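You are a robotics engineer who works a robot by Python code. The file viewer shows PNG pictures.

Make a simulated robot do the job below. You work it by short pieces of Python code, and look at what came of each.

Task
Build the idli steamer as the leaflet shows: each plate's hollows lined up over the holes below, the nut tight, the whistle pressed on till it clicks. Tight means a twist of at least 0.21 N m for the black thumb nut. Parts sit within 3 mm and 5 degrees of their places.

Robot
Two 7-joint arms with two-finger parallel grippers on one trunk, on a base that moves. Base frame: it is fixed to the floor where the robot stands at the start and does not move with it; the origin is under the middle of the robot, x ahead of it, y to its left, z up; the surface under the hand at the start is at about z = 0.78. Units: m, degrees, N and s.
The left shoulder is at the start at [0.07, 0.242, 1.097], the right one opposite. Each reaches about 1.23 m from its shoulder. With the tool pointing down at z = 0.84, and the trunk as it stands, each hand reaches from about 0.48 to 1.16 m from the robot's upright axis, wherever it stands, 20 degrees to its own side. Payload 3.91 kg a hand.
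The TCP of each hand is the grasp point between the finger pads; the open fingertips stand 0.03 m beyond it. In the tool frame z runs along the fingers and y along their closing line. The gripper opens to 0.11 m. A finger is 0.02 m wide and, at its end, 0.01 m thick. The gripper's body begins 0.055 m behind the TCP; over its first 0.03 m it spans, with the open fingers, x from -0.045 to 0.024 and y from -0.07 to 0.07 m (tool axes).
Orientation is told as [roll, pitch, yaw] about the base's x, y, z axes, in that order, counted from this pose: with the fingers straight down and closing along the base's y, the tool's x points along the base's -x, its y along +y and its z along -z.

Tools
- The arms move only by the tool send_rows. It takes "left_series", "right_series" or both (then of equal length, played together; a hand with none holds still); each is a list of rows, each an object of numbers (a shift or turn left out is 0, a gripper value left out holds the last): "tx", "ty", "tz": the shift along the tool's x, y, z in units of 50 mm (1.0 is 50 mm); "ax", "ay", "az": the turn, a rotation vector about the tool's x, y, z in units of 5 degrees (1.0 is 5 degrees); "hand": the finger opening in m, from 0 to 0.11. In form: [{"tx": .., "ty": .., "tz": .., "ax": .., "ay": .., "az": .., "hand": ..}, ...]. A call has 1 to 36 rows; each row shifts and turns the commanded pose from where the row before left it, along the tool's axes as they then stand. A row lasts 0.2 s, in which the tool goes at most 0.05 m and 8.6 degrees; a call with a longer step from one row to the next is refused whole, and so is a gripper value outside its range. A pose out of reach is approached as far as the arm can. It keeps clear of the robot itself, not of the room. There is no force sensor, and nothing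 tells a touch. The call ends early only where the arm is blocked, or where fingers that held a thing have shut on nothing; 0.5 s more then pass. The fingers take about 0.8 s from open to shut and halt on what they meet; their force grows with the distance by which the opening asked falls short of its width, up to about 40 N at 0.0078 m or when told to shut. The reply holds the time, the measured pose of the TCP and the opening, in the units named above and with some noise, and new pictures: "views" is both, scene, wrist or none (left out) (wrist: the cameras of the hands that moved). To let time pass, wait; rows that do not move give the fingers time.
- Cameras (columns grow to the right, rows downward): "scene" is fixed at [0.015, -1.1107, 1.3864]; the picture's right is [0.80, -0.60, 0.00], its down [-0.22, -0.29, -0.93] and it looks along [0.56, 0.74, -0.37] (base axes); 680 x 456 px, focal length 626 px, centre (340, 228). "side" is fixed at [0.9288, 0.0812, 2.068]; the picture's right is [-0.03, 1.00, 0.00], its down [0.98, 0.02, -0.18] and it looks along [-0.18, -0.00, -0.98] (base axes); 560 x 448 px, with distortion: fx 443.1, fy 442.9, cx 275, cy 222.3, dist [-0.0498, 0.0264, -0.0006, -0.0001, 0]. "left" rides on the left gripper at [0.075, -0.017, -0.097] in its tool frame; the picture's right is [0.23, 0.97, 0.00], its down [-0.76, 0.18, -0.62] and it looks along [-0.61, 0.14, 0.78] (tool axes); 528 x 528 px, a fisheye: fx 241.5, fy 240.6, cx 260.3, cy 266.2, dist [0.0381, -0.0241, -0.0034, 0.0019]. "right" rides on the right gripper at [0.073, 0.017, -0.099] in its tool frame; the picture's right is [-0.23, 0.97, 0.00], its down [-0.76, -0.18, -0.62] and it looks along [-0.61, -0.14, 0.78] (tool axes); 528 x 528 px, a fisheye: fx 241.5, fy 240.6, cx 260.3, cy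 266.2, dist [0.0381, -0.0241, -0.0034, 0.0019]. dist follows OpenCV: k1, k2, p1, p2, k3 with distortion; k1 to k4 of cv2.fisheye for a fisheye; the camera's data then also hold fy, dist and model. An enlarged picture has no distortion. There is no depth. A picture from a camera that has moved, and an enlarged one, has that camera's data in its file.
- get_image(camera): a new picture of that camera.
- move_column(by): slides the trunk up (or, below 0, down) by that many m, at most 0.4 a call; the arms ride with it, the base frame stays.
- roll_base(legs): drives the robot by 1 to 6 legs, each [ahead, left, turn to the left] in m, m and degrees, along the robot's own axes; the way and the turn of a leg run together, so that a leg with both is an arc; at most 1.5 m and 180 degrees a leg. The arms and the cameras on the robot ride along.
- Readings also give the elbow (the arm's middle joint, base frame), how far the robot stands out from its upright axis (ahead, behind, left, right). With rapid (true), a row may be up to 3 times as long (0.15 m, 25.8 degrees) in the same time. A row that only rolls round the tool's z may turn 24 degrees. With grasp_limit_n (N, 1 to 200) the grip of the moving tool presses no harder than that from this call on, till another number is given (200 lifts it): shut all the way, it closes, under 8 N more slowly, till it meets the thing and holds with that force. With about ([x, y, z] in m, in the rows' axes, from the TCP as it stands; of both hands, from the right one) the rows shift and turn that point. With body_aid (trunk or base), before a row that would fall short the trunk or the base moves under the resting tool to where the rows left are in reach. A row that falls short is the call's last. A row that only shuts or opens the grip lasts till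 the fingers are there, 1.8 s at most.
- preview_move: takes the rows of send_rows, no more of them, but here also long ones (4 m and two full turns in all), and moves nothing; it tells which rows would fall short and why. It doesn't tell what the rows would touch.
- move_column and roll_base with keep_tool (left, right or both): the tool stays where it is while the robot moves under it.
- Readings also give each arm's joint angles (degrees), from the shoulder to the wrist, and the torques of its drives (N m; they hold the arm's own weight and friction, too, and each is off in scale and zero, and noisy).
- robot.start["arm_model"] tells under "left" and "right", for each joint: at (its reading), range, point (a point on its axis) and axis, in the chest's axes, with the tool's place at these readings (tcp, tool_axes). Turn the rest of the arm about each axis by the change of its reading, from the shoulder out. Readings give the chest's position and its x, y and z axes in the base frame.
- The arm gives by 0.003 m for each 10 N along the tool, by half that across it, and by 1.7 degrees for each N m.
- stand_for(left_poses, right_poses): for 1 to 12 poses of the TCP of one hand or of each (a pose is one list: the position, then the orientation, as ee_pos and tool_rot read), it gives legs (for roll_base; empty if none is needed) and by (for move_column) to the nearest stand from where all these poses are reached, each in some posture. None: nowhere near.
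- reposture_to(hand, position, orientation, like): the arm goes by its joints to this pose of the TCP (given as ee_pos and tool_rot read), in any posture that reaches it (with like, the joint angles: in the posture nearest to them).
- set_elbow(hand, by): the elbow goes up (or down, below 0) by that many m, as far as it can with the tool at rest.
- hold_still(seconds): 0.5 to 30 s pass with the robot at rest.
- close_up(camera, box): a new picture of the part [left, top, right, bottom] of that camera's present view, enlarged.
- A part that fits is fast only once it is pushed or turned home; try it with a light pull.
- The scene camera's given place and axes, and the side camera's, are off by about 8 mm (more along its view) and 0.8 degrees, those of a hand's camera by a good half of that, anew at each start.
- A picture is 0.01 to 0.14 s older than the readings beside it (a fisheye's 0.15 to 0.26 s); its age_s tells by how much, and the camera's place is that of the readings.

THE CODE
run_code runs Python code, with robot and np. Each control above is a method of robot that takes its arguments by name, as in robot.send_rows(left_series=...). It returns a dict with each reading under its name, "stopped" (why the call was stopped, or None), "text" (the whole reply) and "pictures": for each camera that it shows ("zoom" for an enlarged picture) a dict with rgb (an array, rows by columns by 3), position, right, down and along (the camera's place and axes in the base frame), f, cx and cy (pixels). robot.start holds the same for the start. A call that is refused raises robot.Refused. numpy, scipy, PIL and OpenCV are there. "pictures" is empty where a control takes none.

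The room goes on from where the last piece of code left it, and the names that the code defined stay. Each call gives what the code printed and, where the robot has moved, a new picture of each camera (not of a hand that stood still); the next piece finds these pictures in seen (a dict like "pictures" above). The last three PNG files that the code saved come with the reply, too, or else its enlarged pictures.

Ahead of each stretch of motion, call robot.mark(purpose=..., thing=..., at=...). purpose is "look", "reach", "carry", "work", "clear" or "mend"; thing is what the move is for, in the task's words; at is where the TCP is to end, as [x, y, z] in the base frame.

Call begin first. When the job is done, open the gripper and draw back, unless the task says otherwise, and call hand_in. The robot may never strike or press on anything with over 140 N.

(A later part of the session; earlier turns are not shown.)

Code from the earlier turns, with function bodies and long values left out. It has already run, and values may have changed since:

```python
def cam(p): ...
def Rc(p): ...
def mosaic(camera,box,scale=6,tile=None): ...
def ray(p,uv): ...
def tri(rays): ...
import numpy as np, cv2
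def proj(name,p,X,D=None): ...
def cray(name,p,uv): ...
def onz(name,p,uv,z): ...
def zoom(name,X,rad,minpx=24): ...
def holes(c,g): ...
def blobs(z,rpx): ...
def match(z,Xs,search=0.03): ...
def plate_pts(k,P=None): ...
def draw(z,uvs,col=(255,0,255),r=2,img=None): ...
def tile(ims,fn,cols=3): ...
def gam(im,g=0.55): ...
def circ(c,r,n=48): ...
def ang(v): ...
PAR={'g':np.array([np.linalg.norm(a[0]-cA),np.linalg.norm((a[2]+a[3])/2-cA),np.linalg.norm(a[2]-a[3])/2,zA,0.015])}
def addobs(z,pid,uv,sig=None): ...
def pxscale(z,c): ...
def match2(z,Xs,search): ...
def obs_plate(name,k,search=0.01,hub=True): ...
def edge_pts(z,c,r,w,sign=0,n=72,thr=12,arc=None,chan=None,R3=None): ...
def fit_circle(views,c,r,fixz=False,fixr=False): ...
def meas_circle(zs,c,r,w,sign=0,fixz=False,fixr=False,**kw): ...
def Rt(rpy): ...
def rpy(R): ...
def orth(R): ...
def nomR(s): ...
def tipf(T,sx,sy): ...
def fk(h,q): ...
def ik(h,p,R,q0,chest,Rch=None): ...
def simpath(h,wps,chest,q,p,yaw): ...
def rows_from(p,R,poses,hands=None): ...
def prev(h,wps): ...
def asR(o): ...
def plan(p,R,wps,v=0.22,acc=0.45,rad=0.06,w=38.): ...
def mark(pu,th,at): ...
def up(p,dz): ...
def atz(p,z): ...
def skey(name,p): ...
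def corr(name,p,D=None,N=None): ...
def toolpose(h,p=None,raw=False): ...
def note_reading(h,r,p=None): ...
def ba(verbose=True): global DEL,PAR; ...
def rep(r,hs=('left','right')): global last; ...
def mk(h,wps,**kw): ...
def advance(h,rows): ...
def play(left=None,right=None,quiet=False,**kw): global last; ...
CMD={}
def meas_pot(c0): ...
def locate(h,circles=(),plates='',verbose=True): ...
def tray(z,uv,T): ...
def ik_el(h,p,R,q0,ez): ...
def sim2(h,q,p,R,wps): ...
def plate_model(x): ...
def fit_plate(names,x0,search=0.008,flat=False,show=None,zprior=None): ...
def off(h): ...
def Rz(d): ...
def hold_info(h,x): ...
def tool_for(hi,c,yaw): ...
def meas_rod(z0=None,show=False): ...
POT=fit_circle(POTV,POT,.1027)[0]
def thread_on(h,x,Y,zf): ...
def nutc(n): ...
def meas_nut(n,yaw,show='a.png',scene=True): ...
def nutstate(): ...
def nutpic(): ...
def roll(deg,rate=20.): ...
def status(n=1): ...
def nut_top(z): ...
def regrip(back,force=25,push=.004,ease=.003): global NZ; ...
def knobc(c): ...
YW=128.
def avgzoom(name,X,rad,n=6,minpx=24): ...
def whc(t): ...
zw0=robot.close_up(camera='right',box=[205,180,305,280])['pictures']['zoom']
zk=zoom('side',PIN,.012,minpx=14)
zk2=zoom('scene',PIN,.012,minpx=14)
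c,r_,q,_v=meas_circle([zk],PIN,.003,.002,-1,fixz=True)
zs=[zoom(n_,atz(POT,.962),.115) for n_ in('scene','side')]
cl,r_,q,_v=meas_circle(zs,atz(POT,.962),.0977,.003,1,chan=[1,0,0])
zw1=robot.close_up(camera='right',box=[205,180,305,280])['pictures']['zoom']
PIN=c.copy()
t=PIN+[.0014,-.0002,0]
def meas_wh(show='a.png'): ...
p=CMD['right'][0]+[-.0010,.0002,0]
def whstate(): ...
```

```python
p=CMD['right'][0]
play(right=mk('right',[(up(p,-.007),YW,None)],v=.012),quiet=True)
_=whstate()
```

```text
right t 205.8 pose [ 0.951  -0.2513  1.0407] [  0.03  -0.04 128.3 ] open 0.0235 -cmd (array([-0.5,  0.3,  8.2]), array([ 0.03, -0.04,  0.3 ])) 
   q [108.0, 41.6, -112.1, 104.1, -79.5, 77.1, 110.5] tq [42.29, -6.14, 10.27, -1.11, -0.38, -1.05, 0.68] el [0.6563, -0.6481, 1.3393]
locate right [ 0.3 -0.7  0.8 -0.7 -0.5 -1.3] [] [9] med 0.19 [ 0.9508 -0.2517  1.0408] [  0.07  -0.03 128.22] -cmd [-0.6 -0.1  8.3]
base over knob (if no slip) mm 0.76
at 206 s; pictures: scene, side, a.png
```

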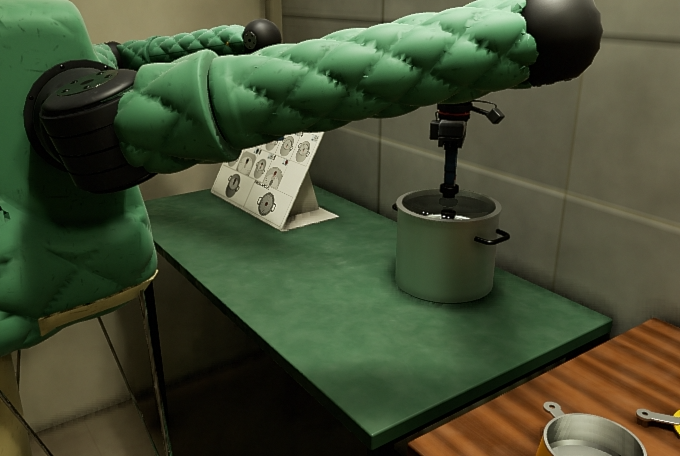

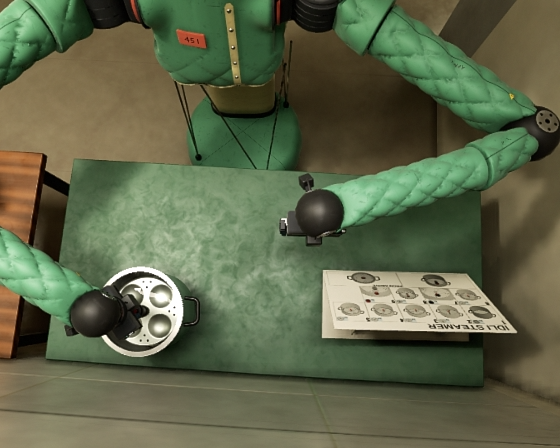

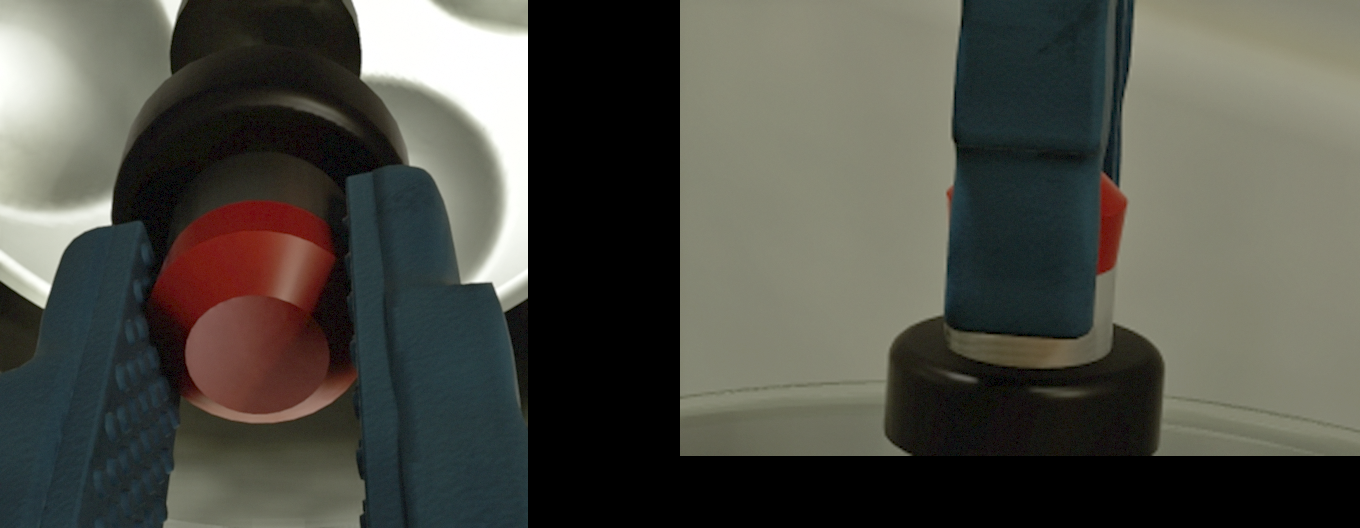

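```python
za=zoom('scene',up(PIN,-.012),.03,minpx=16)
p=CMD['right'][0];PC=up(p,.0083)
play(right=mk('right',[(up(PC,.0022),YW,None)],v=.015),quiet=True)
_=whstate()
zb=zoom('scene',up(PIN,-.012),.03,minpx=16)
A=gam(za['rgb']).mean(2).astype(np.uint8);B=gam(zb['rgb']).mean(2).astype(np.uint8)
tile([gam(za['rgb']),gam(zb['rgb']),np.dstack([A,B,B])],'a.png')
```

```text
right t 207.5 pose [ 0.9511 -0.2517  1.041 ] [  0.04  -0.12 128.31] open 0.0235 -cmd (array([-0.4, -0.1, -2. ]), array([ 0.04, -0.12,  0.31])) 
   q [108.1, 41.8, -112.0, 104.5, -79.5, 77.2, 110.7] tq [60.2, -5.93, 23.14, -1.15, -0.01, -0.73, 0.57] el [0.6553, -0.6521, 1.3391]
locate right [ 0.2 -0.7  0.9 -0.4 -0.5 -1.3] [] [9] med 0.17 [ 0.9509 -0.2522  1.0412] [  0.08  -0.12 128.24] -cmd [-0.6 -0.5 -1.8]
base over knob (if no slip) mm 1.17
at 207 s; pictures: scene, side
```

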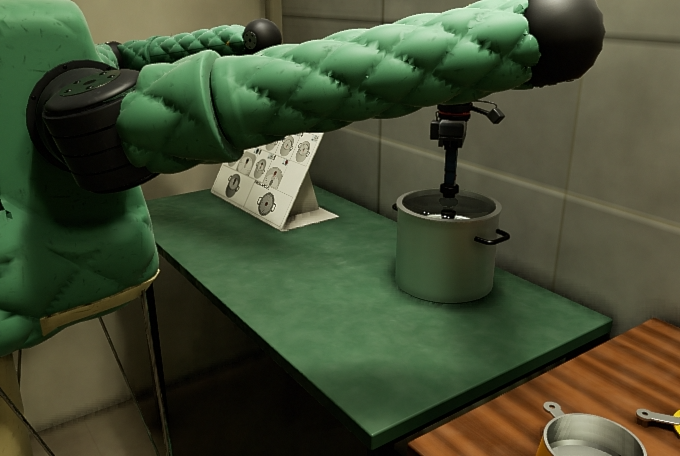

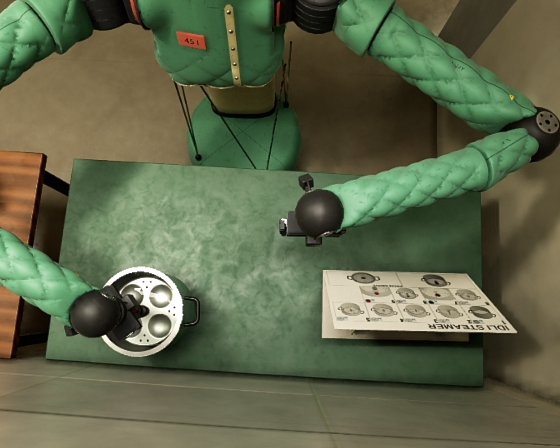

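View /workdir/runs/start0/a.png

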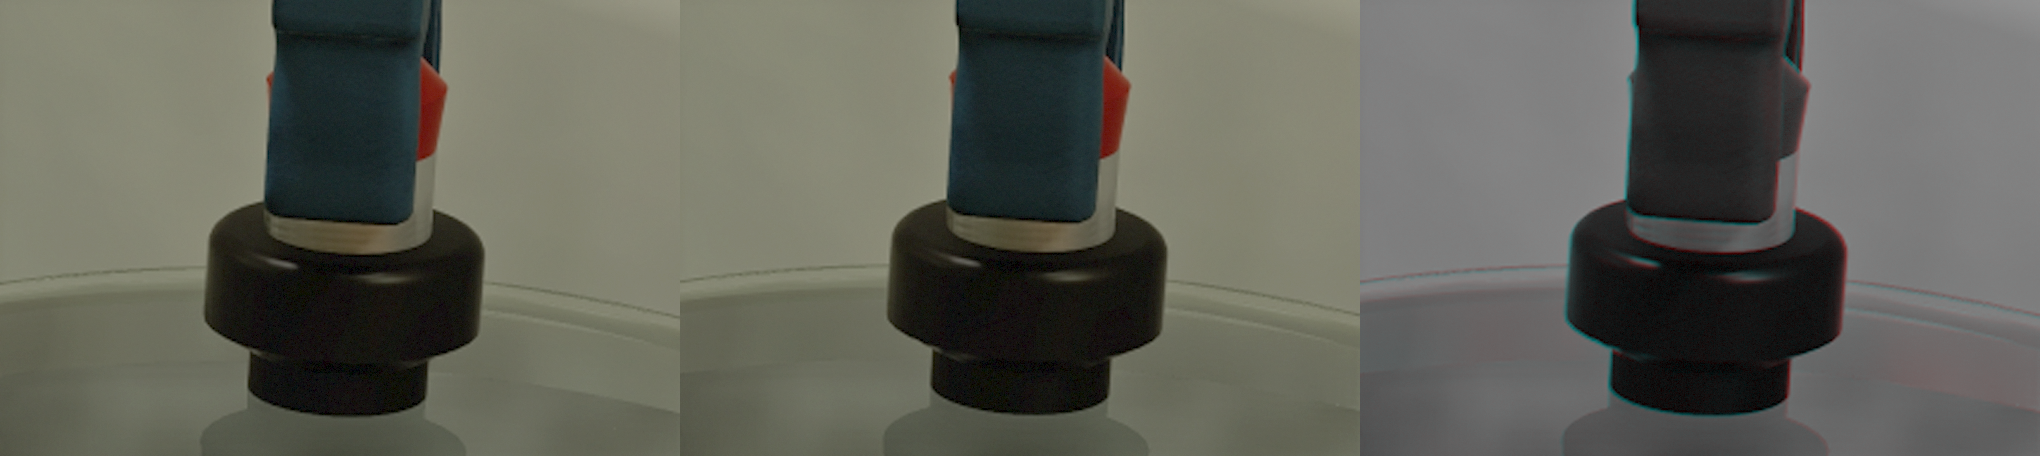

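```python
play(right=mk('right',[(up(PC,-.001),YW,None)],v=.012),quiet=True)
mark('clear','whistle',[.80,-.46,1.14])
play(right=[{'hand':0.05}],quiet=True)
play(right=mk('right',[(atz(PC,1.12),YW,None,.15),([.80,-.46,1.14],YW,0.11)],rad=.03),quiet=True)
rep(robot.hold_still(seconds=1.0))
zs=[zoom(n_,atz(POT,.975),.12) for n_ in('scene','side')]
cl,r_,q,_v=meas_circle(zs,atz(POT,.9627),.0977,.003,1,chan=[1,0,0]);print('lid ring',cl,r_,q,(cl-POT)*1000)
P4=fit_plate(['side'],[*PAR['plE'][:2],.9016,0,0,PAR['plE'][2]],flat=True);print((P4[:2]-POT[:2])*1000)
zw=zoom('side',atz(cl,1.03),.02,minpx=14);c,r_,q,_v=meas_circle([zw],atz(cl,1.030),.008,.002,-1,fixz=True,chan=[0,1,0]);print('whistle',c,r_,q)
z3=zoom('scene',up(PIN,-.002),.03,minpx=16)
tile([gam(z['rgb'],.75) for z in zs+[z3]],'a.png',2)
```

```text
left t 213.2 pose [0.7606 0.1605 1.0903] [ 0.02 -0.03  0.09] open 0.1094 -cmd (array([0.6, 0.5, 0.3]), array([ 0.02, -0.03,  0.09])) 
   q [84.8, 59.4, -75.7, 130.1, -86.2, 99.0, -109.1] tq [26.93, -2.38, 17.65, 0.3, 0.34, -0.07, -1.13] el [0.5546, 0.6116, 1.2003]
right t 213.2 pose [ 0.8009 -0.4603  1.1386] [ -0.09   0.05 128.29] open 0.1098 -cmd (array([ 0.9, -0.3, -1.4]), array([-0.09,  0.05,  0.29])) 
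   q [119.7, 70.3, -110.7, 121.6, -78.3, 91.0, 101.2] tq [35.78, -20.1, 20.1, -0.81, -0.01, -0.79, 0.51] el [0.4383, -0.8135, 1.3142]
lid ring [ 0.9507 -0.2516  0.9627] 0.09766987015695594 (107, 121, 0.096) [-1.0753 -0.3989  4.0302]
plate [('side', 12)] [ 0.9517 -0.2521  0.9014] +- [0.02 0.08 0.26] tilt [-0.  0.] yaw 1.0 rms 0.29
[-0.033  -0.8522]
whistle [ 0.9507 -0.2517  1.03  ] 0.007984488644872934 (72, 72, 0.016)
at 213 s; pictures: scene, right, side, a.png
```

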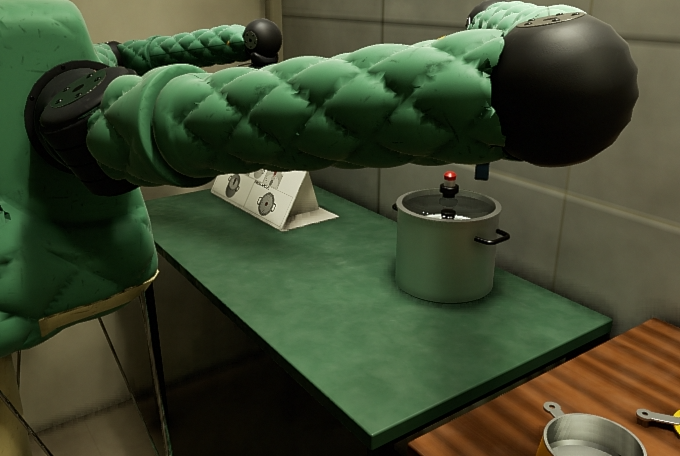

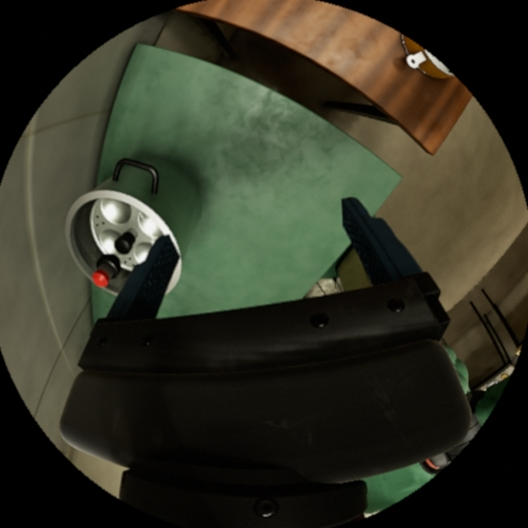

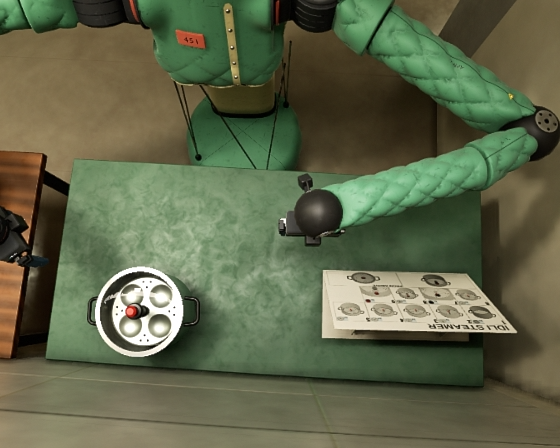

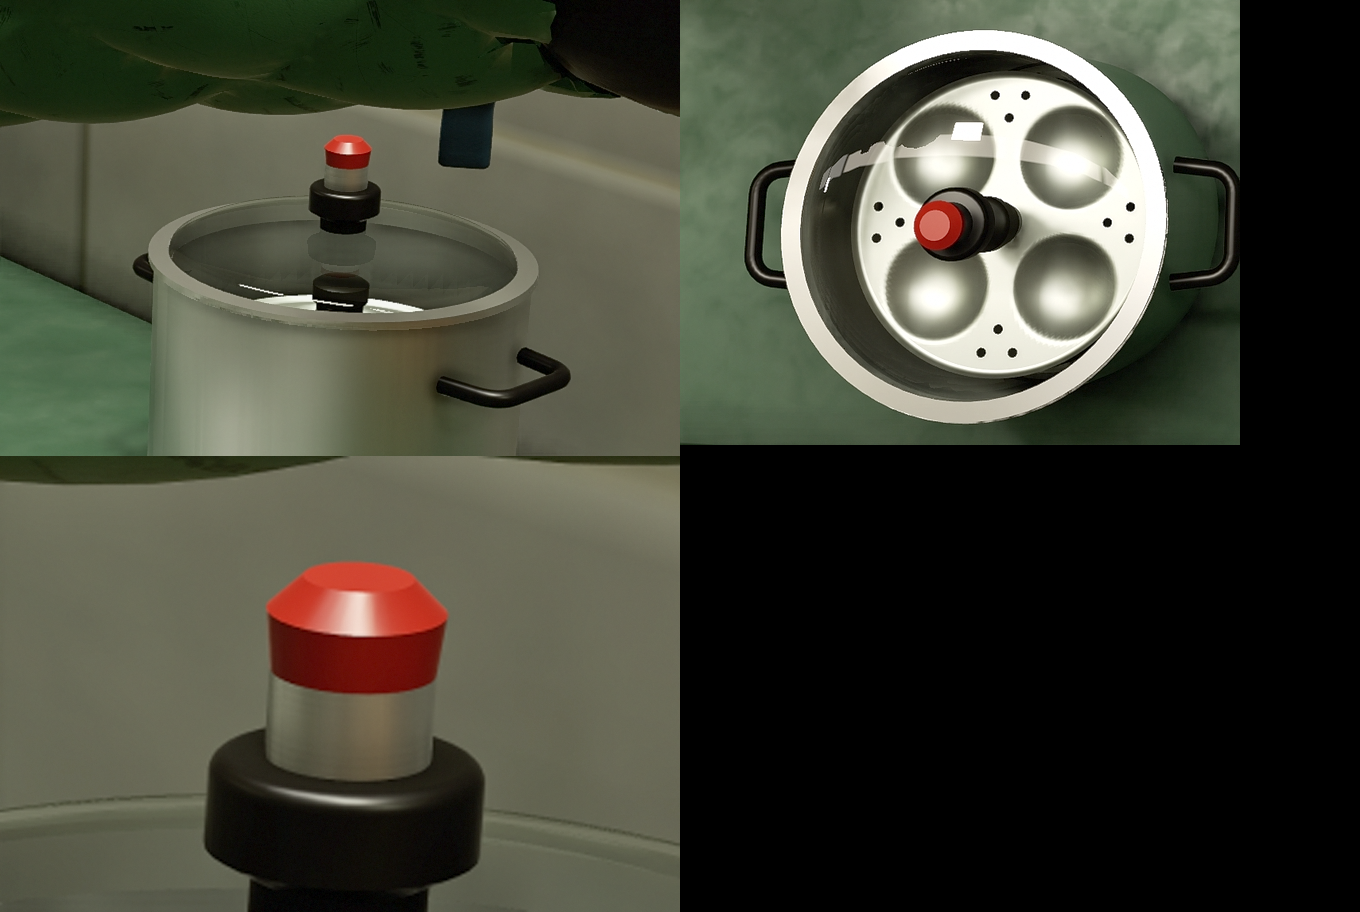

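Request:
hand_in()

```text
Handed in.
```

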